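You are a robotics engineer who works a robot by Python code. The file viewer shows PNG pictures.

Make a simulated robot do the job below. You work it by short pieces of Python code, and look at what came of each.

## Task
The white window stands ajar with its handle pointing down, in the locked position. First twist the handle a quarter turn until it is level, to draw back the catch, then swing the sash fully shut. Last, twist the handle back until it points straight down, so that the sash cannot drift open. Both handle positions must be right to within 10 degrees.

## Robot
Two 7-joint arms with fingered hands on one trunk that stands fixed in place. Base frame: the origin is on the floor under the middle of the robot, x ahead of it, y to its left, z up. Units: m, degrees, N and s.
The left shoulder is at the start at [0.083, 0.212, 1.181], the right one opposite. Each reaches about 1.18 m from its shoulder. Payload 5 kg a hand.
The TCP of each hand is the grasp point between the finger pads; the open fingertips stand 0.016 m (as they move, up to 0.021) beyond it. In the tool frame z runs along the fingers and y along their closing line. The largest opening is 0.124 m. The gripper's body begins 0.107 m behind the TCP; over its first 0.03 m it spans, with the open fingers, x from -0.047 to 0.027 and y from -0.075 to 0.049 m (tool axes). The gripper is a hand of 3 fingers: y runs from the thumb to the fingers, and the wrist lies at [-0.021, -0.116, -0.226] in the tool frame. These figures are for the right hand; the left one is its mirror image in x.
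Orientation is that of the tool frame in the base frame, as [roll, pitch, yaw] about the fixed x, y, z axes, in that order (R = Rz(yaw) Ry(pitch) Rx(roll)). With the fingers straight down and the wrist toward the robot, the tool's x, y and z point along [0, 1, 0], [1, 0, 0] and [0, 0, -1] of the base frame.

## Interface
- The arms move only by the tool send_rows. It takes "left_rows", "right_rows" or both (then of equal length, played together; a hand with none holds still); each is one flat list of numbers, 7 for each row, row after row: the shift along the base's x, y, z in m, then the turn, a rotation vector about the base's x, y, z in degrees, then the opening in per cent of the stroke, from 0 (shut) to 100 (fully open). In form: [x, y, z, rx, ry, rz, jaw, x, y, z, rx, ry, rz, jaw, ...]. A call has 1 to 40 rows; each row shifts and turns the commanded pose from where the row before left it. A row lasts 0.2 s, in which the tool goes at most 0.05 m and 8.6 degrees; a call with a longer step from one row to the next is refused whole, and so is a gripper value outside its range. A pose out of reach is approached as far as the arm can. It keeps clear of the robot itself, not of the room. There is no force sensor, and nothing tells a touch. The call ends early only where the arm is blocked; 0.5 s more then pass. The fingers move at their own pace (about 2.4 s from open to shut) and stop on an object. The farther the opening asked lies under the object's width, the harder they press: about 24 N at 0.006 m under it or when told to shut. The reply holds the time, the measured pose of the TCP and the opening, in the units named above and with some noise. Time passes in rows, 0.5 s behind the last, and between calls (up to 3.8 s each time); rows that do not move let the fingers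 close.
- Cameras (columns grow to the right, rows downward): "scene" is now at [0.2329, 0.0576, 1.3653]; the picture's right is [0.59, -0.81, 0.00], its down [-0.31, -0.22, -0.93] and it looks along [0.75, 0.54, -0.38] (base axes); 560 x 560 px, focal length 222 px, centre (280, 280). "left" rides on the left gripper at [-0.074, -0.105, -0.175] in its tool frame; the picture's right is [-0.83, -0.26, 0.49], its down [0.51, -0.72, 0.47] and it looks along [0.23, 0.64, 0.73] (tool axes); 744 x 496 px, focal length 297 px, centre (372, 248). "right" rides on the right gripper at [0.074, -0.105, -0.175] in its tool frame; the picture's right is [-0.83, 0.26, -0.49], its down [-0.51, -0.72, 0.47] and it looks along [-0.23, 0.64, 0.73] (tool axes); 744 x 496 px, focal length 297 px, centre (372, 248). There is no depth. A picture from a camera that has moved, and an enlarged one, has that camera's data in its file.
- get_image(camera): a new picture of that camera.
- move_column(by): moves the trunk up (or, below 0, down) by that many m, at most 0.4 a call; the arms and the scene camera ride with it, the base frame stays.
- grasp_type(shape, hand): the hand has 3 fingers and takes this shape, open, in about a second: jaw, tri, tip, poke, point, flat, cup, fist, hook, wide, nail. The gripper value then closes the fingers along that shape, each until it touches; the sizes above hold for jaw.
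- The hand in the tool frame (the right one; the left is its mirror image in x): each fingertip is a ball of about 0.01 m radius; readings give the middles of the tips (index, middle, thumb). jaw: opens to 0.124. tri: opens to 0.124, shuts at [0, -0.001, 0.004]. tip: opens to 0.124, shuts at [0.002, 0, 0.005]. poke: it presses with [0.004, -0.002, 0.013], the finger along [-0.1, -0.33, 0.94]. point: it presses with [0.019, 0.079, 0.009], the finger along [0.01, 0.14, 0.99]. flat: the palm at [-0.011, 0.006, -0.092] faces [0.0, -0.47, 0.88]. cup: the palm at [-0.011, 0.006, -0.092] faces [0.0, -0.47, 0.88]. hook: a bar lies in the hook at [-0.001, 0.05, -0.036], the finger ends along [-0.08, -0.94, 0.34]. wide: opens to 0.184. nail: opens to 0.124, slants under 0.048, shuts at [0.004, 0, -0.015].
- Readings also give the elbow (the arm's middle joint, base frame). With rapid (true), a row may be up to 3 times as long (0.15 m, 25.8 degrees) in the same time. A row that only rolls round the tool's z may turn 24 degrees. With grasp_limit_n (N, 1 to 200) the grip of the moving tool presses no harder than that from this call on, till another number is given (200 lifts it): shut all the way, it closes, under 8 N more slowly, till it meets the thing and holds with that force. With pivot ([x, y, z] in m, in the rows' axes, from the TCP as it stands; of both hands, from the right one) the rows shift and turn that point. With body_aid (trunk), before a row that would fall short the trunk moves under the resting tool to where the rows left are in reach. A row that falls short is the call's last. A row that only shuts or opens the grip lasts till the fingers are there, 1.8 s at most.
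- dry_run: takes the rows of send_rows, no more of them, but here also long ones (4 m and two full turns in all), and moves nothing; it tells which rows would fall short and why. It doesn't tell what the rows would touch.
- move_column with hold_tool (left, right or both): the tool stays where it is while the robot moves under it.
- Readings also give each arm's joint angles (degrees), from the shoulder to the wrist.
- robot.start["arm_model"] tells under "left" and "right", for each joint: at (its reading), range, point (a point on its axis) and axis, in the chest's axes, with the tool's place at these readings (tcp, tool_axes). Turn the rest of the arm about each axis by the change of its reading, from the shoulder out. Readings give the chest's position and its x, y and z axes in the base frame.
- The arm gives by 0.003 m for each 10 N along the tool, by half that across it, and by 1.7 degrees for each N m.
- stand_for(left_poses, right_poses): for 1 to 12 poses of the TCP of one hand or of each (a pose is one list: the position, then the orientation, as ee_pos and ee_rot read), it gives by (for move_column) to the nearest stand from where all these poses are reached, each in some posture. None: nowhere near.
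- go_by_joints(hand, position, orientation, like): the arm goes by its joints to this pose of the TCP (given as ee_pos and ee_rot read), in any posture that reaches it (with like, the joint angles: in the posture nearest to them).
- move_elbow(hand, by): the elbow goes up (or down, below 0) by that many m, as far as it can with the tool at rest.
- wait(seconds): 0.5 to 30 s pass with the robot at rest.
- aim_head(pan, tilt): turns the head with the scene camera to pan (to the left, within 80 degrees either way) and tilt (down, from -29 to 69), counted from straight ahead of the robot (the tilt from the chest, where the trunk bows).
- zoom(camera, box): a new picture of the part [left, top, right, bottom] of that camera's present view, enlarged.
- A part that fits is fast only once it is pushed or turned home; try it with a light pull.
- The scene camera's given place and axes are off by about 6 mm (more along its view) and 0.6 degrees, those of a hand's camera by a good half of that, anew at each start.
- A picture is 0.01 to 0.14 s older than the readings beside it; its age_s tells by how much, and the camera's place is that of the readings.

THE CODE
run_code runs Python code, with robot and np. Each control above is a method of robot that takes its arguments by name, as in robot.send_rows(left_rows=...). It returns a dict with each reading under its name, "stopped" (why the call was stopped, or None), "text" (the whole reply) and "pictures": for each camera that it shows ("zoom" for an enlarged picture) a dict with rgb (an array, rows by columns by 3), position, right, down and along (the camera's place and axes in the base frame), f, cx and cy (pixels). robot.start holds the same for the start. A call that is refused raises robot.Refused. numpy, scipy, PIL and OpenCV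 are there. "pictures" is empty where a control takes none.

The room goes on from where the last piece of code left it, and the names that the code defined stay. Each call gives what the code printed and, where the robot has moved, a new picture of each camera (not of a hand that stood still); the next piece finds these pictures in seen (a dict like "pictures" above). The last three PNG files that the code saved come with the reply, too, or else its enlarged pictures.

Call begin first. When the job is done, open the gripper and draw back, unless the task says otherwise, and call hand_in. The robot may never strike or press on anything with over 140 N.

Request:
begin()

```text
The code runs in /workdir/runs/start0.
time: 0.0
left_ee_pos: [0.5278, 0.6514, 1.4313]
left_ee_rot: [-180.0, 0.1, 90.1]
left_finger_gap: 0.1237
left_shape: jaw
left_fingertips: [[-0.0098, 0.0709, 0.0039], [0.0165, 0.0709, 0.0051], [-0.0004, -0.0716, 0.0015]]
left_joint angles: [42.5, 110.6, 27.2, 82.3, 108.3, -92.4, 2.0]
left_elbow: [0.0797, 0.6562, 1.3662]
right_ee_pos: [0.5082, 0.0237, 1.4457]
right_ee_rot: [180.0, -0.1, 90.1]
right_finger_gap: 0.1238
right_shape: jaw
right_fingertips: [[0.0085, 0.0708, 0.0046], [-0.0161, 0.072, 0.0052], [0.0004, -0.0716, 0.0026]]
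right_joint angles: [157.9, 25.1, -63.8, 104.9, -83.1, 115.2, -98.7]
right_elbow: [0.433, -0.3859, 1.4615]
trunk travel left (down, up): [-0.375, 0.188]
chest position: [0.0646, 0.0, 1.1918]
chest axes: [[0.8552, 0.0002, -0.5184], [-0.0002, 1.0, 0.0], [0.5184, 0.0001, 0.8552]]
head pan, tilt: [35.9, 22.1]
at 0 s; pictures: scene, right, left
```

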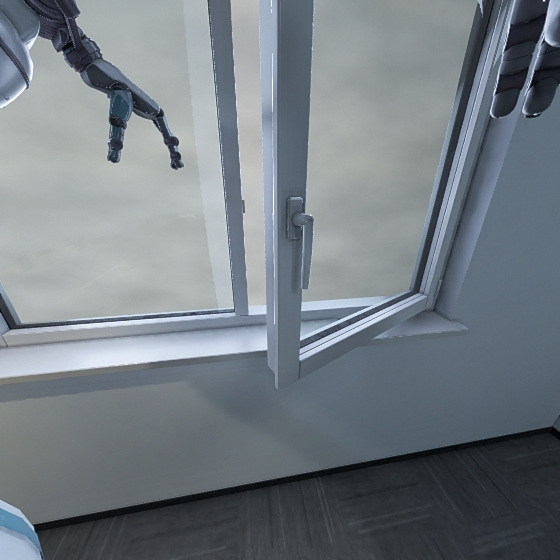

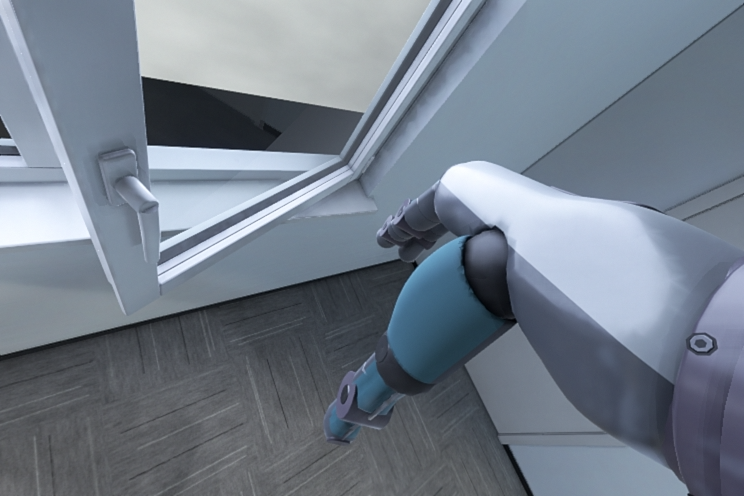

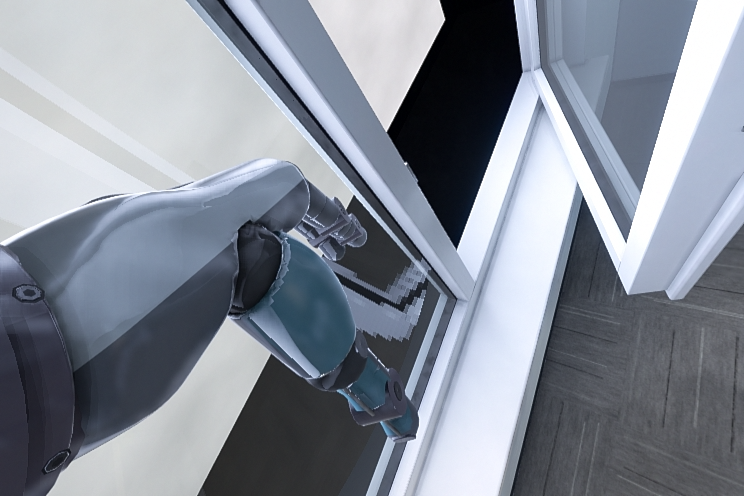

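```python
import json
st=robot.start
print(st.keys())
for k,v in st['pictures'].items():
    print(k,{a:(np.round(b,4).tolist() if a!='rgb' else b.shape) for a,b in v.items()})
print(st['arm_model'])
z1=robot.zoom(camera='scene',box=[240,175,360,295])
z2=robot.zoom(camera='right',box=[60,120,240,300])
print(z1['text'])
```

```text
dict_keys(['stopped', 'text', 'time', 'left_ee_pos', 'left_ee_rot', 'left_finger_gap', 'left_shape', 'left_fingertips', 'left_joint angles', 'left_elbow', 'right_ee_pos', 'right_ee_rot', 'right_finger_gap', 'right_shape', 'right_fingertips', 'right_joint angles', 'right_elbow', 'trunk travel left (down, up)', 'chest position', 'chest axes', 'head pan, tilt', 'pictures', 'arm_model'])
scene {'position': [0.2329, 0.0576, 1.3653], 'right': [0.5869, -0.8097, 0.0], 'down': [-0.3051, -0.2212, -0.9263], 'along': [0.75, 0.5436, -0.3768], 'f': 222.0, 'cx': 280.0, 'cy': 280.0, 'age_s': 0.03, 'rgb': (560, 560, 3)}
right {'position': [0.4045, 0.0973, 1.6214], 'right': [0.2616, -0.8304, 0.4919], 'down': [-0.7211, -0.5069, -0.4723], 'along': [0.6416, -0.2311, -0.7314], 'f': 296.7, 'cx': 372.0, 'cy': 248.0, 'age_s': 0.024, 'rgb': (496, 744, 3)}
left {'position': [0.4238, 0.5764, 1.6066], 'right': [-0.2599, -0.8314, -0.4912], 'down': [-0.7222, 0.505, -0.4727], 'along': [0.641, 0.2319, -0.7316], 'f': 296.7, 'cx': 372.0, 'cy': 248.0, 'age_s': 0.046, 'rgb': (496, 744, 3)}
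{'left': {'at': [42.51, 110.57, 27.18, 82.3, 108.3, -92.39, 2.02], 'range': [[-66.0, 170.0], [-23.0, 147.0], [-147.0, 147.0], [2.0, 144.0], [-164.0, 164.0], [-115.0, 115.0], [-172.0, 172.0]], 'point': [[0.02, 0.1279, 0.0], [0.02, 0.2117, 0.0], [-0.0141, 0.3461, 0.0372], [-0.0804, 0.6539, 0.1568], [-0.0438, 0.6832, 0.2948], [0.0558, 0.6731, 0.578], [0.1069, 0.6731, 0.5576]], 'axis': [[0.0, -1.0, 0.0], [0.7372, 0.0, 0.6757], [0.2374, -0.9362, -0.259], [0.8995, 0.3126, -0.3053], [-0.3317, 0.0336, -0.9428], [-0.0124, -0.9994, -0.0312], [-0.9286, -0.0001, 0.371]], 'slides': [False, False, False, False, False, False, False], 'tcp': [0.2718, 0.6517, 0.4452], 'tool_axes': [[-0.0008, 1.0, -0.0016], [0.8551, 0.0015, 0.5184], [0.5184, -0.0009, -0.8551]]}, 'right': {'at': [157.92, 25.11, -63.84, 104.92, -83.12, 115.16, -98.72], 'range': [[-66.0, 170.0], [-23.0, 147.0], [-147.0, 147.0], [2.0, 144.0], [-164.0, 164.0], [-115.0, 115.0], [-172.0, 172.0]], 'point': [[0.02, -0.128, 0.0], [0.02, -0.2117, 0.0], [0.0688, -0.2726, 0.1204], [0.1733, -0.3856, 0.42], [0.134, -0.2664, 0.4942], [0.0307, 0.0023, 0.5799], [0.0817, 0.0023, 0.5595]], 'axis': [[0.0, -1.0, 0.0], [0.9267, 0.0, -0.3759], [0.3404, -0.4243, 0.8391], [-0.902, -0.3993, 0.164], [-0.3441, 0.8946, 0.2851], [-0.3667, 0.1515, -0.9179], [0.9287, 0.0002, -0.3709]], 'slides': [False, False, False, False, False, False, False], 'tcp': [0.2466, 0.0237, 0.447], 'tool_axes': [[-0.0002, 1.0, 0.0], [0.8551, 0.0001, 0.5184], [0.5184, 0.0001, -0.8551]]}}
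4.67 times; it has an f, cx and cy of its own
at 0 s; pictures: 002_zoom.png, 003_zoom.png
```

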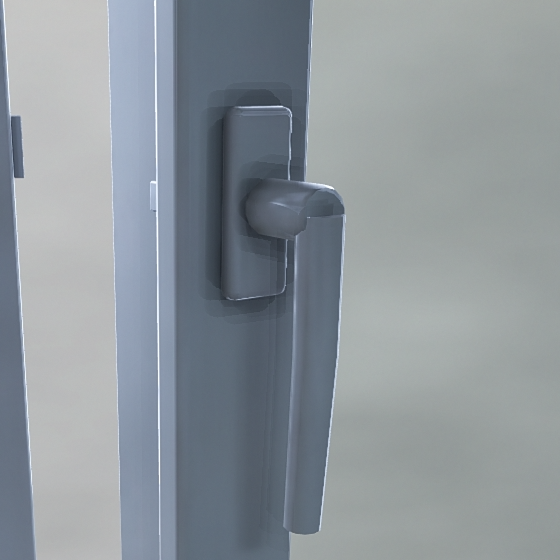

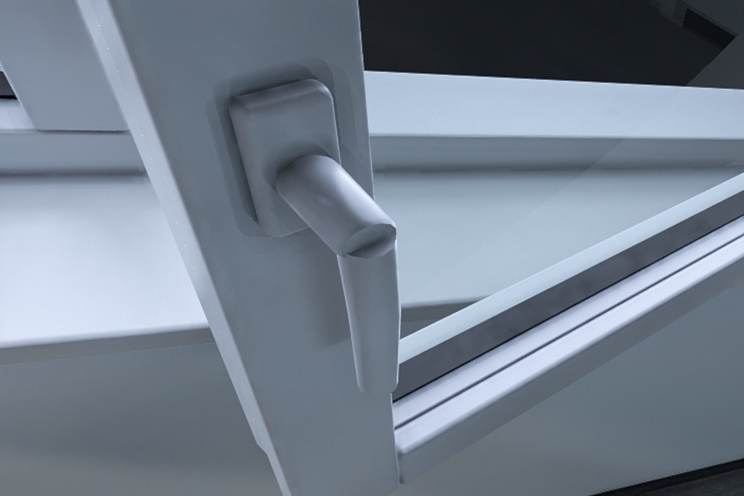

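```python
from scipy.spatial.transform import Rotation as Rot
from PIL import Image, ImageDraw
np.set_printoptions(precision=4,suppress=True)
def ray(p,u,v):
    d=np.array(p['along'])+np.array(p['right'])*(u-p['cx'])/p['f']+np.array(p['down'])*(v-p['cy'])/p['f']
    return np.array(p['position']),d/np.linalg.norm(d)
def tri(*obs):
    A=np.zeros((3,3));b=np.zeros(3);rs=[]
    for p,u,v in obs:
        o,d=ray(p,u,v);M=np.eye(3)-np.outer(d,d);A+=M;b+=M@o;rs.append((o,M))
    x=np.linalg.solve(A,b)
    return x,np.array([np.linalg.norm(M@(x-o)) for o,M in rs])
def proj(p,x):
    r=np.array(x)-np.array(p['position']);z=r@np.array(p['along'])
    return np.array([p['cx']+p['f']*(r@np.array(p['right']))/z,p['cy']+p['f']*(r@np.array(p['down']))/z])
def onplane(p,u,v,n,x0):
    o,d=ray(p,u,v);n=np.array(n,float);return o+d*((np.array(x0)-o)@n)/(d@n)
S=st['pictures']['scene'];Rr=st['pictures']['right'];L=st['pictures']['left']
Z1=z1['pictures']['zoom'];Z2=z2['pictures']['zoom']
print('tip',tri((Z1,302,530),(Z2,378,390)))
print('elbow',tri((Z1,323,205),(Z2,368,240)))
print('rose TR',tri((Z1,289,108),(Z2,326,82)))
print('rose TL',tri((Z1,232,109),(Z2,242,102)))
print('rose BL',tri((Z1,230,298),(Z2,278,236)))
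print('neck base',tri((Z1,265,207),(Z2,305,183)))
print('sash bottom corner left',tri((S,277,388),(Rr,127,315),(L,672,299)))
print('sash bottom hinge corner',tri((S,427,308),(Rr,358,178)))
print('glass corner hinge',tri((S,412,291),(Rr,340,155)))
print('sill right front',tri((S,468,329),(Rr,378,209)))
for nm,p in [('s',S),('r',Rr),('l',L)]:
    Image.fromarray(p['rgb']).resize((p['rgb'].shape[1]*2,p['rgb'].shape[0]*2),Image.LANCZOS).save(nm+'.png')
```

```text
tip (array([0.5612, 0.2367, 1.197 ]), array([0.0024, 0.0024]))
elbow (array([0.5611, 0.2341, 1.3211]), array([0.0025, 0.0025]))
rose TR (array([0.5902, 0.2673, 1.3513]), array([0.0018, 0.0018]))
rose TL (array([0.5671, 0.2768, 1.3512]), array([0.0023, 0.0023]))
rose BL (array([0.5643, 0.2735, 1.2833]), array([0.0031, 0.0031]))
neck base (array([0.5711, 0.264 , 1.3173]), array([0.0024, 0.0024]))
sash bottom corner left (array([0.5568, 0.2976, 0.9114]), array([0.0046, 0.0063, 0.0025]))
sash bottom hinge corner (array([1.3242, 0.0257, 0.8784]), array([0.0119, 0.0119]))
glass corner hinge (array([1.2845, 0.1114, 0.9548]), array([0.0041, 0.0041]))
sill right front (array([ 1.2627, -0.1107,  0.8582]), array([0.0017, 0.0017]))
at 0 s; pictures: s.png, r.png, l.png
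```

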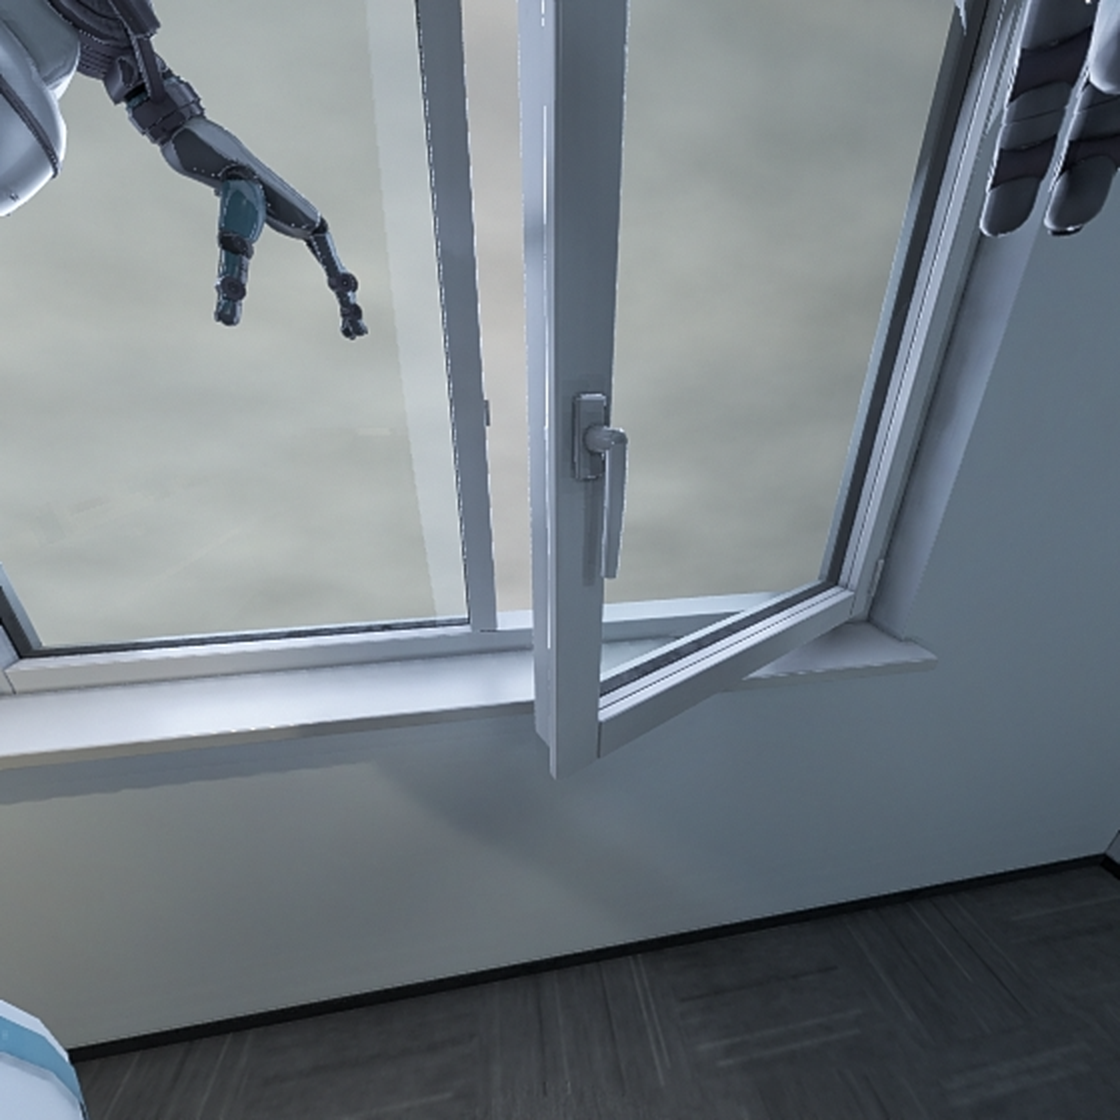

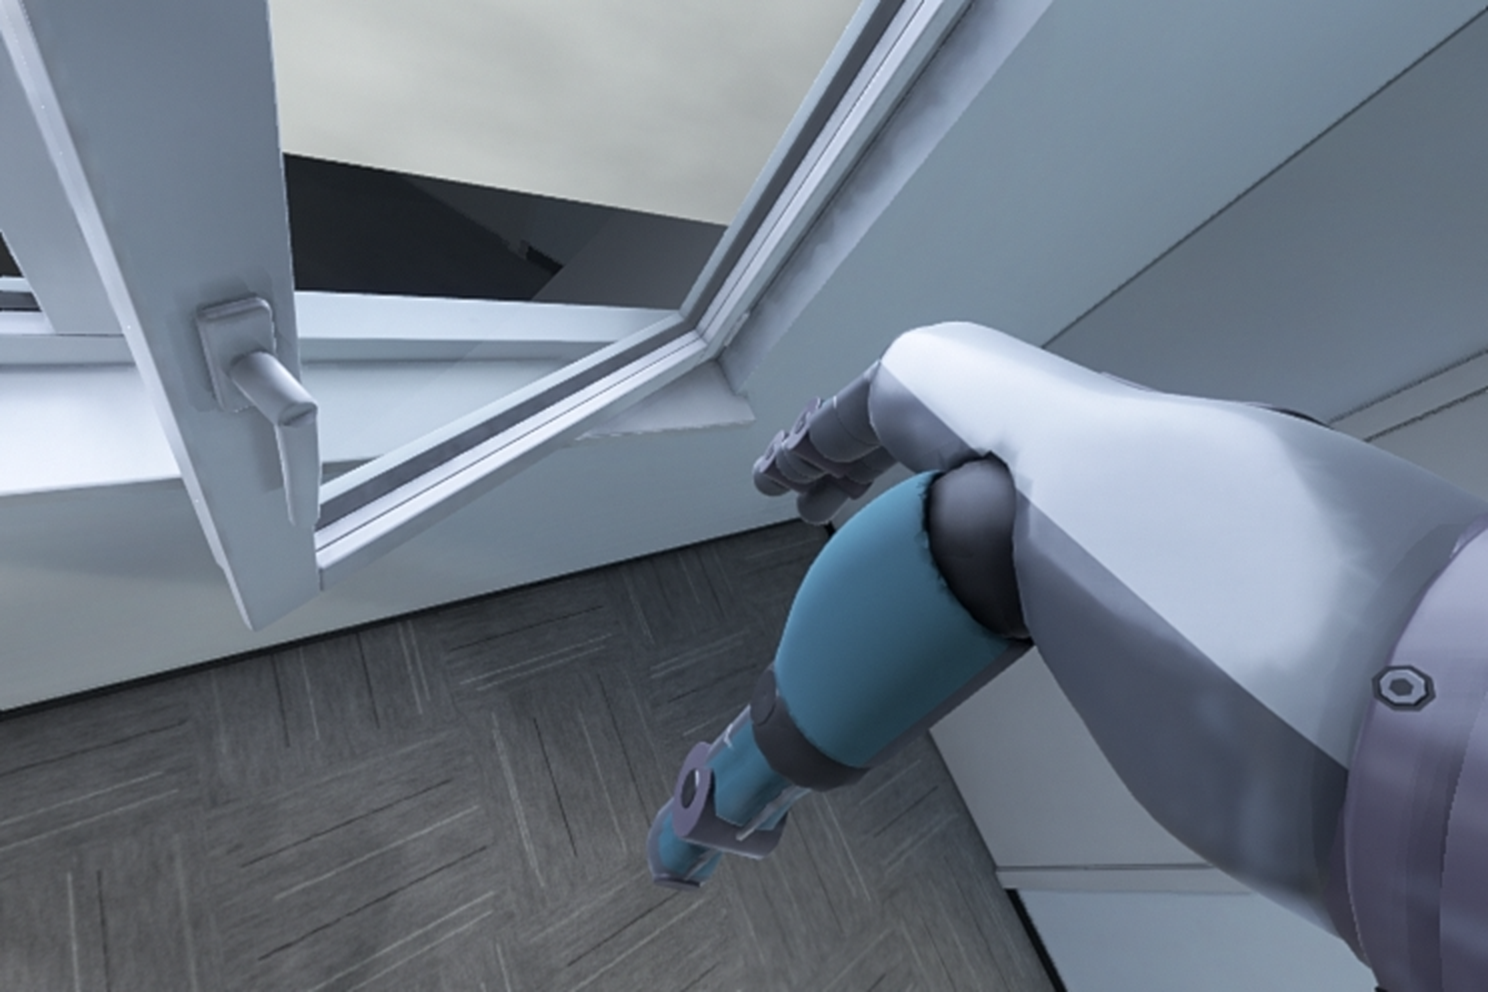

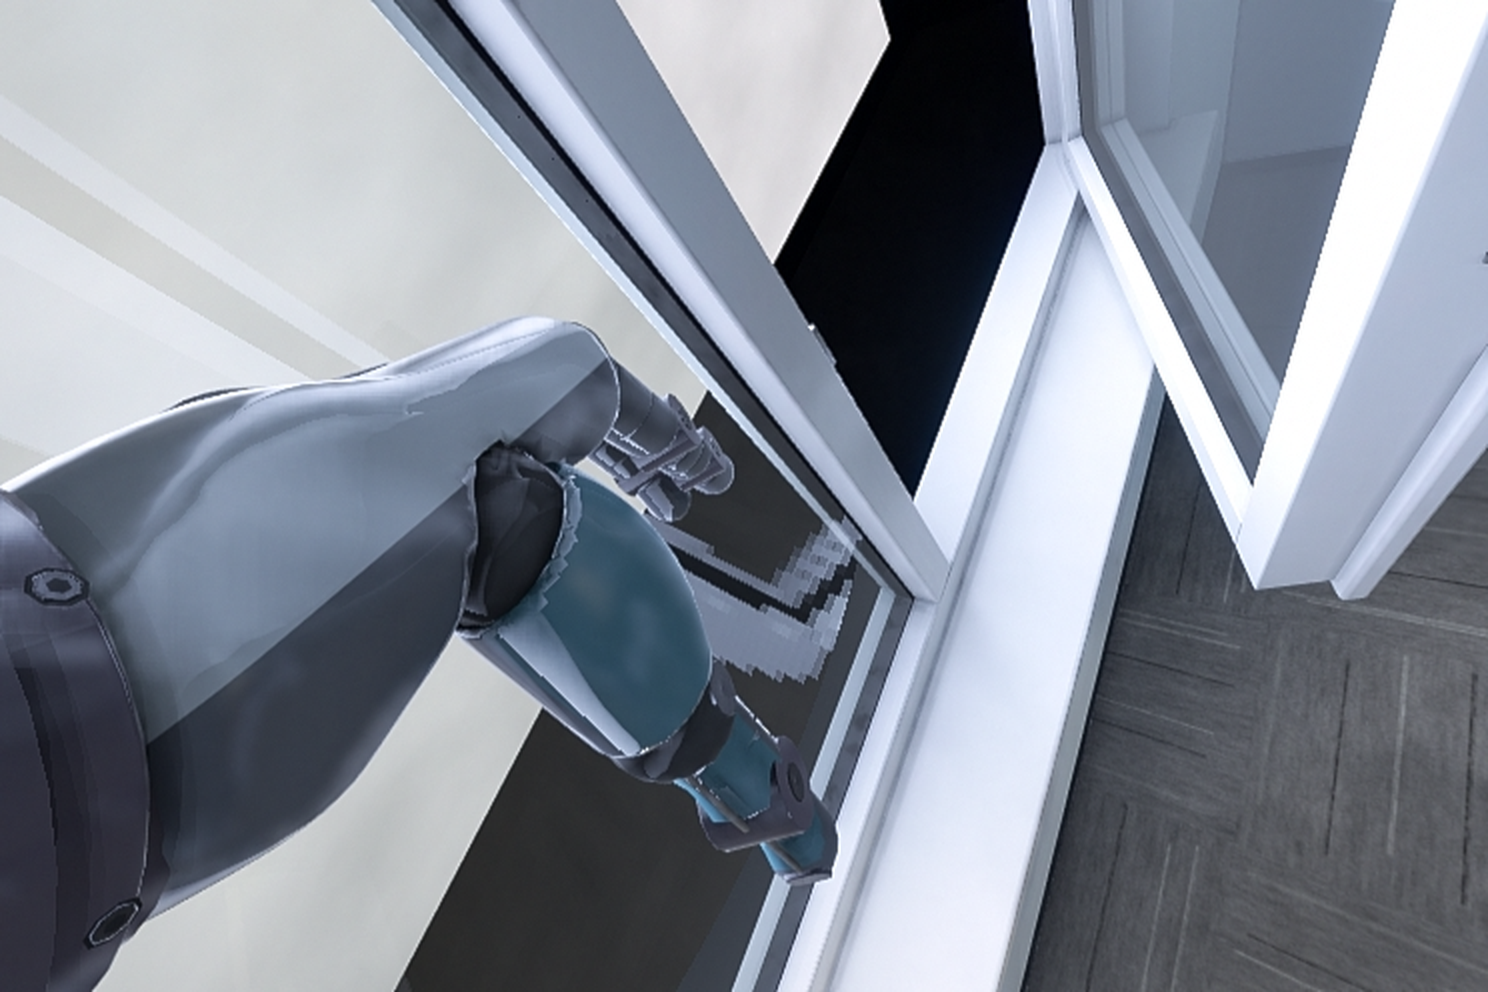

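```python
def hz(p,u,v,z): return onplane(p,u,v,[0,0,1],[0,0,z])
def hdir(p,a,b):
    # direction of horizontal line through two pixels
    n=np.cross(ray(p,*a)[1],ray(p,*b)[1]);d=np.cross(n,[0,0,1]);d/=np.linalg.norm(d)
    if d[0]<0:d=-d
    return np.degrees(np.arctan2(d[1],d[0]))
print('floor S',hz(S,40,531,0),hz(S,550,433,0),hdir(S,(40,531),(550,433)))
print('floor R',hz(Rr,0,358,0),hz(Rr,398,263,0),hdir(Rr,(0,358),(398,263)))
print('sill S',hdir(S,(0,378),(265,351)), 'L',hdir(L,(500,495),(576,186)))
print('sash bottom S',hdir(S,(299.5,378),(427,308)),'R',hdir(Rr,(161,294),(355,179)),'L',hdir(L,(627,243),(537,71)))
print('mullion bottom right',tri((S,248.5,315),(L,468,300)))
print('mullion bottom left',tri((S,235,315),(L,457,299)))
print('keeper',tri((S,243.5,206),(L,411,172)))
a=robot.zoom(camera='scene',box=[380,240,480,340])
b=robot.zoom(camera='right',box=[300,120,400,220])
c=robot.zoom(camera='scene',box=[210,280,330,400])
Za,Zb,Zc=[q['pictures']['zoom'] for q in (a,b,c)]
```

```text
floor S [0.0129 1.1782 0.    ] [ 1.9187 -0.7407  0.    ] -45.19683798475361
floor R [0.4537 0.7595 0.    ] [ 1.8344 -0.6529  0.    ] -45.650105031723214
sill S -45.374990824964954 L -44.68328719762441
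sash bottom S -20.593208871204546 R -20.421908498030124 L -18.683482405239612
mullion bottom right (array([0.7498, 0.6037, 0.9095]), array([0.019, 0.019]))
mullion bottom left (array([0.7401, 0.6367, 0.9153]), array([0.0045, 0.0045]))
keeper (array([0.7563, 0.5749, 1.3201]), array([0.0027, 0.0027]))
at 0 s; pictures: 004_zoom.png, 005_zoom.png, 006_zoom.png
```

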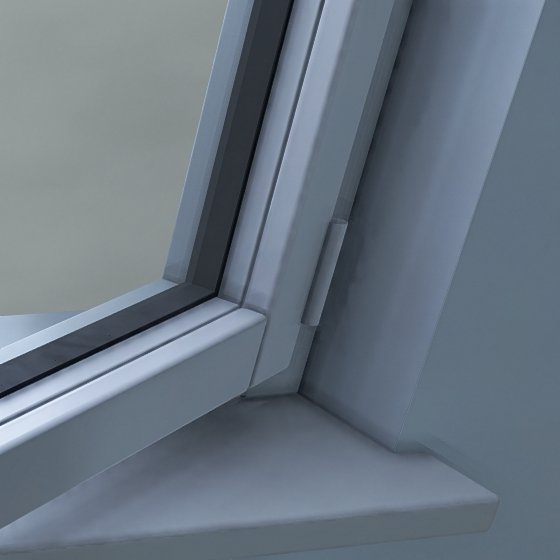

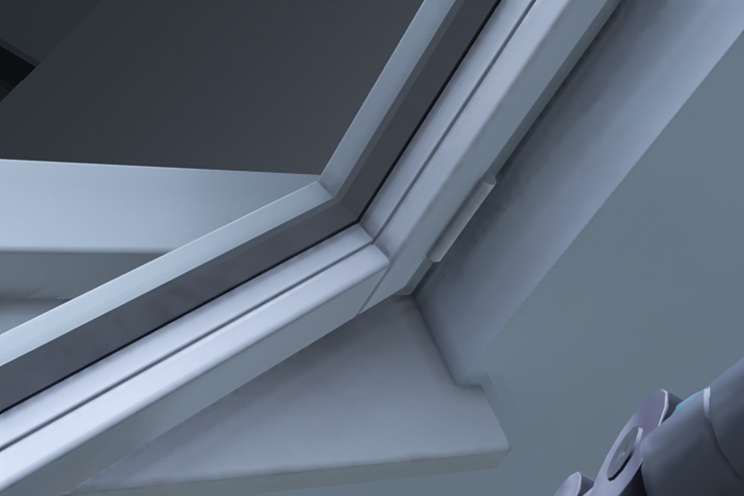

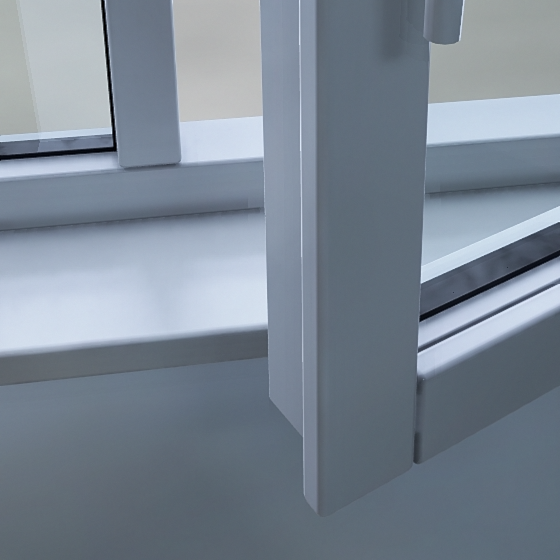

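```python
print('hinge top',tri((Za,339,221),(Zb,489,181)))
print('hinge bot',tri((Za,310,324),(Zb,435,260)))
print('rail end top',tri((Za,265,316),(Zb,388,261)))
print('rail end bot',tri((Za,245,396),(Zb,358,314)))
print('sill corner',tri((Za,498,498),(Zb,510,447)))
print('wall corner',tri((Za,299,394),(Zb,413,296)))
print('stile bottom', tri((Zc,322,516),(Rr,127,315)), tri((Zc,415,463),(Rr,160,295)))
```

```text
hinge top (array([1.2784, 0.0191, 1.0323]), array([0.0018, 0.0018]))
hinge bot (array([1.2803, 0.018 , 0.9496]), array([0.0021, 0.0021]))
rail end top (array([1.2229, 0.0478, 0.9707]), array([0.0009, 0.0009]))
rail end bot (array([1.2468, 0.0445, 0.8951]), array([0.0026, 0.0026]))
sill corner (array([ 1.2467, -0.1099,  0.8673]), array([0.001, 0.001]))
wall corner (array([1.3318, 0.0105, 0.8688]), array([0.0017, 0.0017]))
stile bottom (array([0.5533, 0.2915, 0.9149]), array([0.0011, 0.0011])) (array([0.6121, 0.2708, 0.914 ]), array([0.0013, 0.0013]))
at 0 s; pictures: none, as the robot has not moved
```

```python
from scipy.optimize import least_squares
AM=st['arm_model']
def fk(hand,q,rd):
    m=AM[hand];R=np.eye(3);p=np.zeros(3);pts=[]
    for i in range(7):
        a=np.array(m['axis'][i]);a=a/np.linalg.norm(a);c=np.array(m['point'][i])
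        pts.append(R@c+p)
        Ri=Rot.from_rotvec(a*np.radians(q[i]-m['at'][i])).as_matrix()
        p=R@(c-Ri@c)+p;R=R@Ri
    T=np.array(m['tool_axes']).T
    C=np.array(rd['chest axes']).T;c0=np.array(rd['chest position'])
    return C@(R@np.array(m['tcp'])+p)+c0, C@R@T, np.array([C@x+c0 for x in pts])
print(fk('right',st['right_joint angles'],st))
def ik(hand,P,Rm,q0,rd,w=0.0005):
    rg=np.array(AM[hand]['range'])
    def f(q):
        p,R,_=fk(hand,q,rd)
        return np.r_[(p-P),0.3*Rot.from_matrix(R@Rm.T).as_rotvec(),w*np.radians(q-q0)]
    r=least_squares(f,np.clip(q0,rg[:,0]+1,rg[:,1]-1),bounds=(rg[:,0],rg[:,1]))
    return r.x,np.linalg.norm(r.fun[:6])
H=np.array([1.28,0.02,0]);ang0=-20.5
A0=np.array([0.561,0.235,1.319])
def Rz(a): return Rot.from_euler('z',a,degrees=True).as_matrix()
def pose(sw,tw,r=0.075,d=0.008):
    a=ang0-sw
    t=Rz(a)@[1,0,0];z=Rz(a)@[0,1,0];up=np.array([0,0,1.])
    A=H+Rz(-sw)@(A0-H)
    R0=np.c_[up,t,z]
    Rt=Rot.from_rotvec(-z*np.radians(tw)).as_matrix()
    return A+Rt@(-up*r)+z*d, Rt@R0
def eul(R): return Rot.from_matrix(R).as_euler('xyz',degrees=True)
print(pose(0,0),pose(0,90))
path=[pose(0,0,d=-0.1)]+[pose(0,a) for a in (0,30,60,90)]+[pose(s,90) for s in (8,16,25)]+[pose(25,a) for a in (60,30,0)]+[pose(25,0,d=-0.1)]
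rng=np.random.default_rng(0);rg=np.array(AM['right']['range'])
for k in range(14):
    q0=rng.uniform(rg[:,0],rg[:,1]) if k else np.array(st['right_joint angles'])
    q,e=ik('right',*path[0],q0,st)
    if e>0.002: continue
    qs=[q];es=[]
    for P,Rm in path[1:]:
        q,e=ik('right',P,Rm,q,st);qs.append(q);es.append(e)
    qs=np.array(qs);print(k,np.round(qs[0]),'elb',fk('right',qs[0],st)[2][3],'maxerr',round(max(es),4),'margin',np.round(np.minimum(qs-rg[:,0],rg[:,1]-qs).min(0)))
print(robot.stand_for(right_poses=[list(map(float,np.r_[P,eul(Rm)])) for P,Rm in path]))
```

```text
(array([0.5071, 0.0237, 1.4463]), array([[-0.0001,  1.    , -0.0006],
       [ 1.    ,  0.0001,  0.0004],
       [ 0.0004, -0.0006, -1.    ]]), array([[ 0.0817, -0.128 ,  1.1814],
       [ 0.0817, -0.2117,  1.1814],
       [ 0.1859, -0.2726,  1.2591],
       [ 0.4307, -0.3855,  1.4611],
       [ 0.4355, -0.2663,  1.545 ],
       [ 0.3915,  0.0023,  1.672 ],
       [ 0.4245,  0.0023,  1.6281]]))
(array([0.5638, 0.2425, 1.244 ]), array([[ 0.    ,  0.9367,  0.3502],
       [ 0.    , -0.3502,  0.9367],
       [ 1.    ,  0.    ,  0.    ]])) (array([0.6341, 0.2162, 1.319 ]), array([[-0.9367,  0.    ,  0.3502],
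       [ 0.3502, -0.    ,  0.9367],
       [ 0.    ,  1.    ,  0.    ]]))
solution.py:74: UserWarning: Gimbal lock detected. Setting third angle to zero since it is not possible to uniquely determine all angles.
{'stopped': None, 'text': 'by: -0.2', 'by': -0.2, 'pictures': {}}
at 0 s; pictures: scene
```

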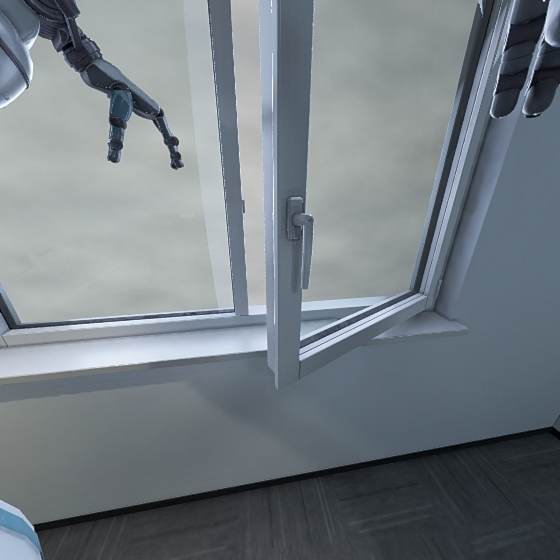

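```python
import warnings;warnings.filterwarnings('ignore')
for i,(P,Rm) in enumerate(path):
    res=[]
    for k in range(12):
        q,e=ik('right',P,Rm,rng.uniform(rg[:,0],rg[:,1]),st,w=0.0001);res.append((e,q))
    res.sort(key=lambda x:x[0])
    print(i,P,[(round(e,4),np.round(q).astype(int).tolist()) for e,q in res[:2]], robot.stand_for(right_poses=[list(map(float,np.r_[P,eul(Rm)]))])['text'])
```

```text
0 [0.526  0.1413 1.244 ] [(np.float64(0.0363), [118, 31, -79, 144, 8, -80, 172]), (np.float64(0.0363), [118, 31, -79, 144, 8, -80, 172])] by: -0.2
1 [0.5638 0.2425 1.244 ] [(np.float64(0.0), [64, -12, -43, 136, -10, -81, 106]), (np.float64(0.0), [86, 6, -56, 136, -4, -85, 136])] by: 0.0
2 [0.5989 0.2294 1.254 ] [(np.float64(0.0), [68, 1, -43, 132, -9, -54, 95]), (np.float64(0.0), [52, -20, -32, 132, 2, -52, 60])] by: 0.0
3 [0.6246 0.2197 1.2815] [(np.float64(0.0), [118, 30, -88, 125, -41, -52, 150]), (np.float64(0.0), [87, 21, -56, 125, -27, -34, 112])] by: 0.0
4 [0.6341 0.2162 1.319 ] [(np.float64(0.0), [81, 14, -41, 118, 36, -9, 23]), (np.float64(0.0), [85, 18, -46, 118, 1, -7, 61])] by: 0.0
5 [0.6676 0.3042 1.319 ] [(np.float64(0.0), [88, 8, -51, 110, 154, 16, -103]), (np.float64(0.0), [88, 8, -51, 110, -27, -16, 79])] by: 0.0
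6 [0.7132 0.3867 1.319 ] [(np.float64(0.0), [74, -19, -35, 99, 22, -15, -4]), (np.float64(0.0), [104, 5, -68, 99, -51, -33, 108])] by: 0.0
7 [0.7775 0.4708 1.319 ] [(np.float64(0.0), [92, -15, -52, 80, 120, 23, -89]), (np.float64(0.0), [84, -22, -42, 80, -53, -13, 71])] by: 0.0
8 [0.7705 0.478  1.2815] [(np.float64(0.0), [93, -17, -61, 80, 123, 48, -65]), (np.float64(0.0), [84, -23, -51, 80, -63, -39, 107])] by: 0.0
9 [0.7512 0.4976 1.254 ] [(np.float64(0.0), [103, -19, -73, 78, -37, -75, 141]), (np.float64(0.0), [119, -17, -88, 78, 160, 83, -25])] by: 0.0
10 [0.7249 0.5243 1.244 ] [(np.float64(0.0007), [134, -23, -97, 75, 15, -89, -172]), (np.float64(0.0014), [135, -23, -97, 75, -164, 89, 9])] by: 0.0
11 [0.6479 0.4486 1.244 ] [(np.float64(0.0), [103, -19, -73, 96, 159, 100, -24]), (np.float64(0.0), [137, -16, -96, 96, -163, 102, 11])] by: 0.0
at 0 s; pictures: scene
```

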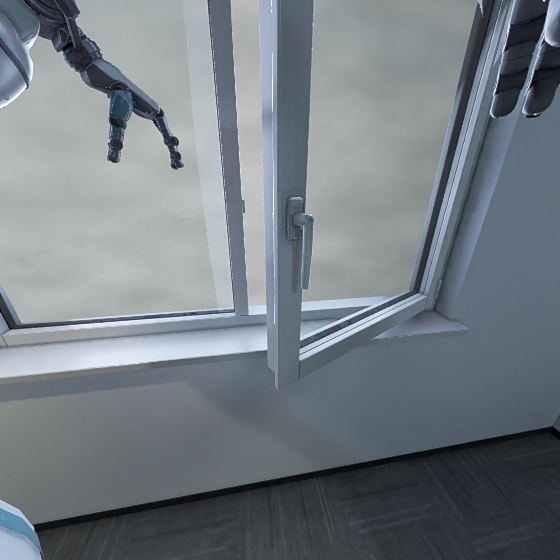

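```python
def pose(sw,tw,r=0.075,d=0.008,tilt=0):
    a=ang0-sw
    t=Rz(a)@[1,0,0];z=Rz(a)@[0,1,0];up=np.array([0,0,1.])
    A=H+Rz(-sw)@(A0-H)
    R0=np.c_[-up,-t,z]@Rot.from_euler('y',tilt,degrees=True).as_matrix()
    Rt=Rot.from_rotvec(-z*np.radians(tw)).as_matrix()
    return A+Rt@(-up*r)+z*d, Rt@R0
path=[pose(0,0,d=d) for d in (-0.12,-0.06)]+[pose(0,a) for a in range(0,91,10)]+[pose(s,90) for s in (4,8,12,16,20,25)]+[pose(25,a) for a in range(80,-1,-10)]+[pose(25,0,d=-0.1)]
sols=[]
for k in range(24):
    q0=rng.uniform(rg[:,0],rg[:,1]) if k else np.array(st['right_joint angles'])
    q,e=ik('right',*path[0],q0,st)
    if e>0.002: continue
    qs=[q];es=[]
    for P,Rm in path[1:]:
        q,e=ik('right',P,Rm,q,st);qs.append(q);es.append(e)
    qs=np.array(qs);sols.append(qs);print(len(sols)-1,np.round(qs[0]),'elb',fk('right',qs[0],st)[2][3],'maxerr',round(max(es),4),'margin',np.round(np.minimum(qs-rg[:,0],rg[:,1]-qs).min(0)),'minq6',np.abs(qs[:,5]).min().round(),'step',np.abs(np.diff(qs,axis=0)).max().round())
```

```text
0 [ 73.  -0. -11. 126. -81.  85.  76.] elb [ 0.4247 -0.2015  0.846 ] maxerr 0.0 margin [52.  0. 96. 18. 25. 20. 90.] minq6 47.0 step 21.0
1 [ 170.   37. -136.  126. -123.  -48.  139.] elb [ 0.3627 -0.4796  1.4633] maxerr 0.0774 margin [ 0. 13. 11. 18.  0. 67. 28.] minq6 2.0 step 80.0
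2 [103.  43. -57. 126. -37.  36.  44.] elb [ 0.4376 -0.5189  1.0859] maxerr 0.0 margin [25. 14. 60. 18. 40. 59. 66.] minq6 20.0 step 21.0
3 [ 71. -12.  -4. 126. -86.  97.  78.] elb [ 0.4085 -0.1094  0.8454] maxerr 0.0 margin [ 55.   0. 101.  18.  20.  13.  90.] minq6 47.0 step 21.0
4 [-25. 135.  63. 126.  39.  36. -25.] elb [ 0.3891 -0.5301  1.3667] maxerr 0.305 margin [14.  0. 57. 18. 36. 74. 52.] minq6 2.0 step 87.0
5 [ -66.  133.  110.  126.  159.  -31. -150.] elb [ 0.4299 -0.5402  1.1497] maxerr 0.305 margin [ 0.  0. 37. 18.  0. 74.  4.] minq6 2.0 step 97.0
6 [-57. 131. 100. 126.  -7.  30.  17.] elb [ 0.4227 -0.5488  1.1982] maxerr 0.305 margin [ 9.  0. 47. 18. 35. 74. 51.] minq6 2.0 step 87.0
7 [  88.   32.  -38.  126.  122.  -49. -118.] elb [ 0.4449 -0.4482  0.9757] maxerr 0.0 margin [38.  8. 76. 18. 42. 44. 15.] minq6 37.0 step 21.0
8 [  75.   10.  -18.  126.  105.  -74. -106.] elb [ 0.4356 -0.2836  0.8656] maxerr 0.0 margin [48.  1. 91. 18. 59. 26. 12.] minq6 47.0 step 21.0
9 [115.  47. -71. 126. -20.  31.  29.] elb [ 0.4294 -0.5411  1.1533] maxerr 0.0 margin [ 9. 13. 39. 18. 77. 73. 92.] minq6 2.0 step 21.0
10 [135.  49. -94. 126.  12.  30.  -1.] elb [ 0.4117 -0.5507  1.2612] maxerr 0.0 margin [  0.  10.  31.  18.  90.  82. 108.] minq6 1.0 step 21.0
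11 [-24. 135.  61. 126.  41.  37. -27.] elb [ 0.3869 -0.5269  1.3755] maxerr 0.305 margin [14.  0. 57. 18. 36. 74. 53.] minq6 2.0 step 87.0
12 [  -6.  147.   39.  126. -119.  -53.  136.] elb [ 0.3524 -0.4534  1.4953] maxerr 0.305 margin [14.  0. 57. 18.  0. 62.  0.] minq6 0.0 step 87.0
at 0 s; pictures: none, as the robot has not moved
```

```python
Pp,Rp=pose(0,0,d=-0.14)
qp,e=ik('right',Pp,Rp,sols[2][0],st);print(qp,e,Pp,eul(Rp))
qa=np.array(st['right_joint angles'])
zn=Rz(ang0)@[0,1,0]
for s in np.linspace(0,1,11):
    p,R,pts=fk('right',qa+(qp-qa)*s,st)
    f=p+R@[0,0.08,0.01];cam=p+R@[0.074,-0.105,-0.175]
    print(round(s,1),p,'dist to handle plane',round((A0-p)@zn,3),round((A0-f)@zn,3),'cam',cam,'wrist',pts[5])
```

```text
[101.8955  45.832  -55.4166 127.6218 -35.5634  36.6873  43.3607] 8.337039743433209e-08 [0.512  0.1039 1.244 ] [-69.5  90.    0. ]
0.0 [0.5071 0.0237 1.4463] dist to handle plane 0.217 0.189 cam [0.4022 0.0977 1.6214] wrist [0.3915 0.0023 1.672 ]
0.1 [0.512  0.0524 1.4079] dist to handle plane 0.188 0.164 cam [0.4408 0.0887 1.6098] wrist [ 0.4263 -0.0151  1.6378]
0.2 [0.5106 0.0777 1.3775] dist to handle plane 0.165 0.146 cam [0.4813 0.0734 1.5926] wrist [ 0.4571 -0.032   1.6008]
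0.3 [0.5064 0.0981 1.3547] dist to handle plane 0.147 0.133 cam [0.5228 0.0525 1.5663] wrist [ 0.4835 -0.0485  1.5615]
0.4 [0.5024 0.1128 1.3378] dist to handle plane 0.135 0.125 cam [0.5622 0.0277 1.5284] wrist [ 0.5055 -0.0644  1.5203]
0.5 [0.5004 0.1218 1.3244] dist to handle plane 0.127 0.121 cam [0.5952 0.001  1.4779] wrist [ 0.5229 -0.0799  1.4779]
0.6 [0.5009 0.1253 1.312 ] dist to handle plane 0.124 0.12 cam [ 0.617  -0.0252  1.4168] wrist [ 0.5357 -0.0947  1.4348]
0.7 [0.5035 0.1243 1.2984] dist to handle plane 0.124 0.121 cam [ 0.6237 -0.0492  1.3492] wrist [ 0.5438 -0.109   1.3915]
0.8 [0.5071 0.1198 1.2826] dist to handle plane 0.127 0.124 cam [ 0.6136 -0.0693  1.2812] wrist [ 0.5474 -0.1226  1.3485]
0.9 [0.5102 0.1126 1.2642] dist to handle plane 0.132 0.127 cam [ 0.5875 -0.0852  1.2194] wrist [ 0.5465 -0.1356  1.3063]
1.0 [0.512  0.1039 1.244 ] dist to handle plane 0.14 0.13 cam [ 0.549  -0.0968  1.17  ] wrist [ 0.5414 -0.1479  1.2654]
at 0 s; pictures: none, as the robot has not moved
```

```python
def Rof(rd,hand='right'): return Rot.from_euler('xyz',rd[hand+'_ee_rot'],degrees=True).as_matrix()
print(Rot.from_euler('xyz',eul(Rp),degrees=True).as_matrix()-Rp)
rd=robot.go_by_joints(hand='right',position=Pp.tolist(),orientation=eul(Rp).tolist(),like=qp.tolist())
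print(rd['text']);print(Rof(rd))
```

```text
[[ 0.  0. -0.]
 [ 0. -0. -0.]
 [ 0. -0.  0.]]
time: 3.2
left_ee_pos: [0.5279, 0.6515, 1.4313]
left_ee_rot: [-180.0, 0.1, 90.1]
left_finger_gap: 0.1237
left_shape: jaw
left_fingertips: [[-0.0098, 0.0709, 0.0039], [0.0165, 0.0709, 0.0051], [-0.0004, -0.0716, 0.0015]]
left_joint angles: [42.5, 111.0, 27.4, 81.8, 108.6, -92.5, 1.8]
left_elbow: [0.0804, 0.6525, 1.3637]
right_ee_pos: [0.5124, 0.1022, 1.2441]
right_ee_rot: [129.5, 89.8, -161.2]
right_finger_gap: 0.1239
right_shape: jaw
right_fingertips: [[0.0085, 0.0708, 0.0046], [-0.0161, 0.072, 0.0052], [0.0004, -0.0716, 0.0026]]
right_joint angles: [135.7, 52.1, -93.8, 127.8, 10.7, 30.8, 1.1]
right_elbow: [0.393, -0.569, 1.2548]
trunk travel left (down, up): [-0.375, 0.188]
chest position: [0.0668, 0.0004, 1.1871]
chest axes: [[0.853, 0.0, -0.5219], [0.0, 1.0, 0.0], [0.5219, 0.0, 0.853]]
head pan, tilt: [35.9, 22.1]
[[-0.0033 -0.9354  0.3535]
 [-0.0011  0.3535  0.9354]
 [-1.      0.0027 -0.0022]]
at 3 s; pictures: scene, right
```

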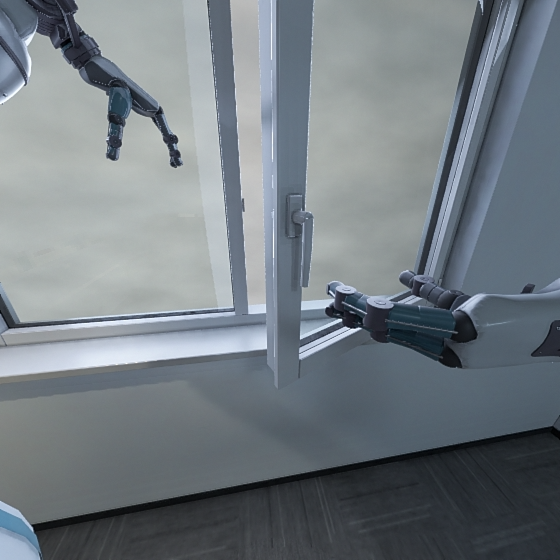

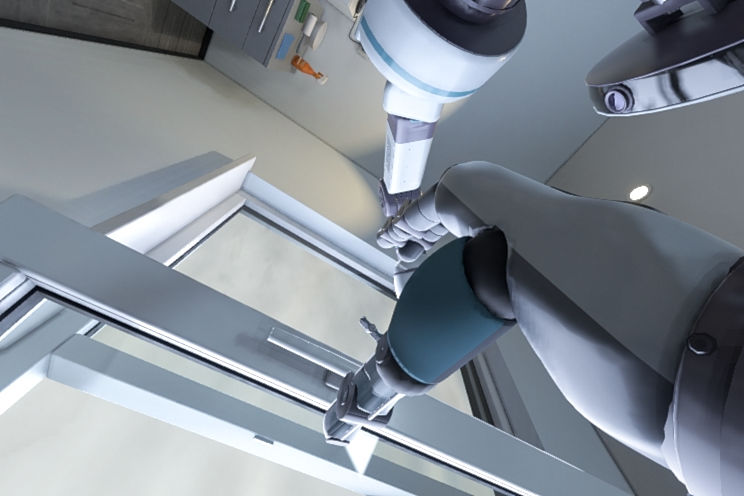

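```python
R2=seen['right'];S2=seen['scene']
print(proj(R2,[0.5612,0.2367,1.197]),proj(R2,A0))
Zd=robot.zoom(camera='right',box=[250,300,400,420])['pictures']['zoom']
Ze=robot.zoom(camera='scene',box=[250,185,360,295])['pictures']['zoom']
print(proj(Zd,[0.5612,0.2367,1.197]),proj(Ze,[0.5612,0.2367,1.197]),proj(Ze,A0))
```

```text
[270.4873 329.9505] [369.5028 377.5229]
[146.7349 123.8121] [283.9752 518.0437] [305.2276 166.7222]
at 3 s; pictures: 024_zoom.png, 025_zoom.png
```

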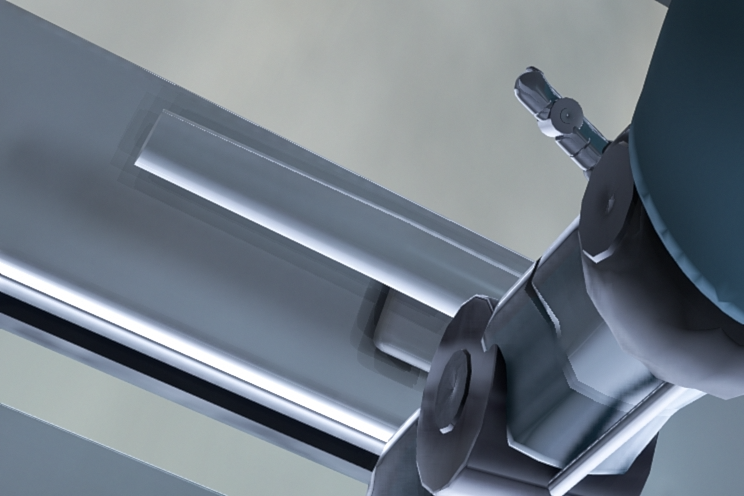

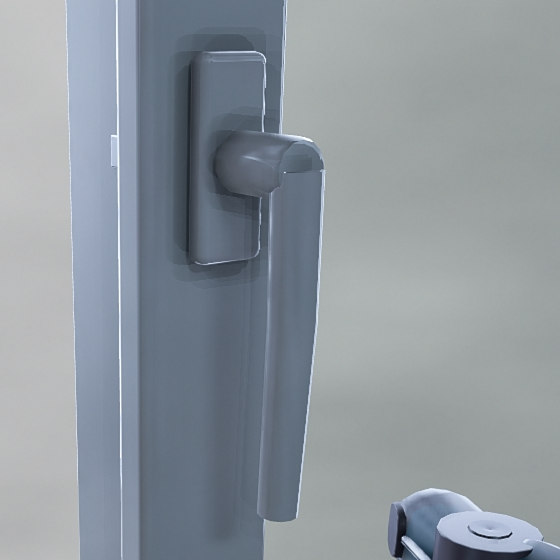

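```python
print('tip',tri((Zd,150,138),(Ze,278,517)))
print('tip3',tri((Zd,150,138),(Ze,278,517),(Z2,378,390)))
print('rose BR front',tri((Zd,378,345),(Ze,258,256)))
print('width at tip from right cam',np.hypot(166-135,110-164)/Zd['f']*((np.array([0.565,0.237,1.197])-Zd['position'])@Zd['along']))
print('width at tip from scene',(298-258)/Ze['f']*((np.array([0.565,0.237,1.197])-Ze['position'])@Ze['along']),'top',(325-271)/Ze['f']*((np.array([0.565,0.237,1.3])-Ze['position'])@Ze['along']))
print('width right0',(398-358)/Z2['f']*((np.array([0.565,0.237,1.197])-Z2['position'])@Z2['along']),'top',(397-338)/Z2['f']*((np.array([0.565,0.237,1.3])-Z2['position'])@Z2['along']))
tp=tri((Zd,150,138),(Ze,278,517))[0]
for px in [(305,168),(300,150),(240,165)]: print(px,onplane(Ze,*px,Rz(ang0)@[1,0,0],tp))
```

```text
tip (array([0.563 , 0.2395, 1.198 ]), array([0.0019, 0.0019]))
tip3 (array([0.5621, 0.2364, 1.198 ]), array([0.0023, 0.0029, 0.0022]))
rose BR front (array([0.5875, 0.2661, 1.2846]), array([0.0014, 0.0014]))
width at tip from right cam 0.015532350418855168
width at tip from scene 0.01442518021764133 top 0.017619829266566394
width right0 0.018647011131498466 top 0.022067377749235464
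(305, 168) [0.5614 0.2353 1.3186]
(300, 150) [0.5624 0.238  1.3238]
(240, 165) [0.5732 0.2667 1.3164]
at 3 s; pictures: none, as the robot has not moved
```

```python
A0=np.array([0.5625,0.2375,1.318])
cmd={'P':Pp.copy(),'R':Rp.copy()}
def mkrows(poses,jaw,start=None,smax=0.03,amax=6):
    P,Rm=start or (cmd['P'],cmd['R']);rows=[]
    for P2,R2_ in poses:
        dv=Rot.from_matrix(R2_@Rm.T).as_rotvec(degrees=True);dp=P2-P
        n=int(max(1,np.ceil(np.linalg.norm(dp)/smax-1e-6),np.ceil(np.linalg.norm(dv)/amax-1e-6)))
        for i in range(n): rows+=list(map(float,np.r_[dp/n,dv/n,jaw]))
        P,Rm=P2,R2_
    return rows
def rep(rd):
    Rm=Rof(rd);e=np.array(rd['right_ee_pos'])-cmd['P']
    print('t',rd['time'],'stopped',rd['stopped'],'pos',rd['right_ee_pos'],'err(tool)',cmd['R'].T@e,'roterr(tool)',np.round(Rot.from_matrix(cmd['R'].T@Rm).as_rotvec(degrees=True),1),'gap',rd['right_finger_gap'],'q',rd['right_joint angles'])
def go(poses,jaw,smax=0.03,amax=6,**kw):
    rows=mkrows(poses,jaw,smax=smax,amax=amax)
    rd=robot.send_rows(right_rows=rows,**kw)
    cmd['P'],cmd['R']=poses[-1][0].copy(),poses[-1][1].copy()
    rep(rd)
    if rd['stopped']: print(rd['text'])
    return rd
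rd=robot.move_elbow(hand='right',by=-0.17);rep(rd);print(rd['right_elbow'])
G=dict(r=0.083,d=0.004)
rd=go([pose(0,0,r=0.083,d=-0.05)],55,smax=0.015)
print(rd['text'])
pl=[pose(0,0,**G)]+[pose(0,a,**G) for a in np.arange(7.5,90.1,7.5)]+[pose(s,90,**G) for s in np.arange(2.5,25.1,2.5)]+[pose(25,a,**G) for a in np.arange(82.5,-1,-7.5)]
print(robot.dry_run(right_rows=mkrows(pl,55,smax=0.05,amax=8.5))['text'])
```

```text
t 5.4 stopped None pos [0.5113, 0.1038, 1.2442] err(tool) [-0.0002  0.0006 -0.0003] roterr(tool) [0.2 0.1 0. ] gap 0.1239 q [102.4, 45.7, -55.1, 127.8, -36.0, 36.5, 44.5]
[0.4265, -0.5361, 1.0814]
t 7.3 stopped None pos [0.5444, 0.1912, 1.2356] err(tool) [-0.0006  0.0007  0.0003] roterr(tool) [0.1 0.  0.1] gap 0.0678 q [106.5, 35.1, -62.0, 120.7, -41.8, 32.5, 45.8]
time: 7.3
left_ee_pos: [0.5281, 0.6518, 1.4309]
left_ee_rot: [-180.0, 0.1, 90.1]
left_finger_gap: 0.1237
left_shape: jaw
left_fingertips: [[-0.0098, 0.0709, 0.0039], [0.0165, 0.0709, 0.0051], [-0.0004, -0.0716, 0.0015]]
left_joint angles: [42.6, 111.1, 27.1, 81.8, 108.7, -92.4, 1.8]
left_elbow: [0.078, 0.6501, 1.3688]
right_ee_pos: [0.5444, 0.1912, 1.2356]
right_ee_rot: [118.1, 89.9, -172.5]
right_finger_gap: 0.0678
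right_shape: jaw
right_fingertips: [[0.008, 0.0429, 0.0052], [-0.0152, 0.0438, 0.0048], [-0.0003, -0.0436, 0.0046]]
right_joint angles: [106.5, 35.1, -62.0, 120.7, -41.8, 32.5, 45.8]
right_elbow: [0.4802, -0.4613, 1.0871]
right joints allow a turn about the tool's z of: [220.0, -170.0]
trunk travel left (down, up): [-0.371, 0.193]
chest position: [0.067, 0.0007, 1.1873]
chest axes: [[0.853, -0.0001, -0.5219], [0.0, 1.0, -0.0002], [0.5219, 0.0002, 0.853]]
head pan, tilt: [35.9, 22.1]
every row is in reach
right fingertips at the last pose, as now bent (base frame): [[0.698, 0.557, 1.227], [0.697, 0.558, 1.25], [0.758, 0.495, 1.235]]
at 7 s; pictures: scene, right
```

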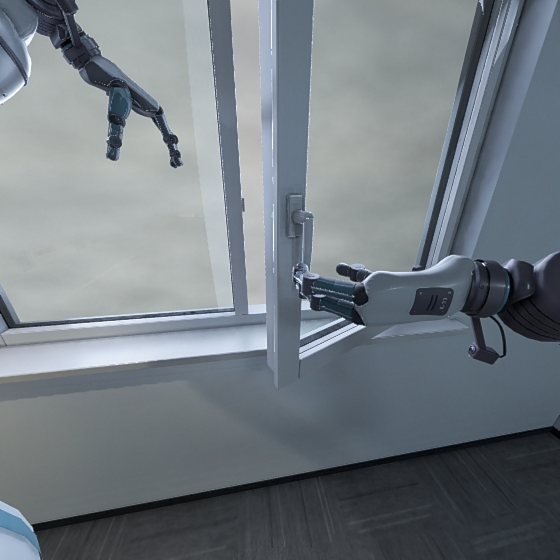

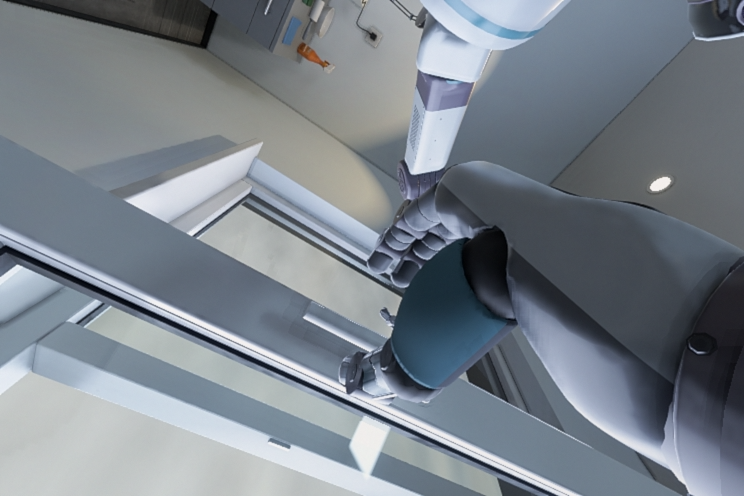

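```python
rd=go([pose(0,0,**G)],55,smax=0.009)
Zf=robot.zoom(camera='right',box=[280,220,460,400])['pictures']['zoom']
Zg=robot.zoom(camera='scene',box=[250,185,380,315])['pictures']['zoom']
print(proj(Zf,[0.5625,0.2375,1.198]),proj(Zg,[0.5625,0.2375,1.198]),proj(Zf,cmd['P']),proj(Zg,cmd['P']))
```

```text
t 8.8 stopped None pos [0.5639, 0.2415, 1.2324] err(tool) [0.0026 0.0001 0.0002] roterr(tool) [0.2 0.1 0. ] gap 0.0681 q [108.3, 28.9, -64.8, 115.4, -43.9, 31.2, 45.7]
[275.6249 172.162 ] [240.5945 435.2868] [392.1502 246.6506] [238.3088 349.8813]
at 9 s; pictures: scene, right, 031_zoom.png, 032_zoom.png
```

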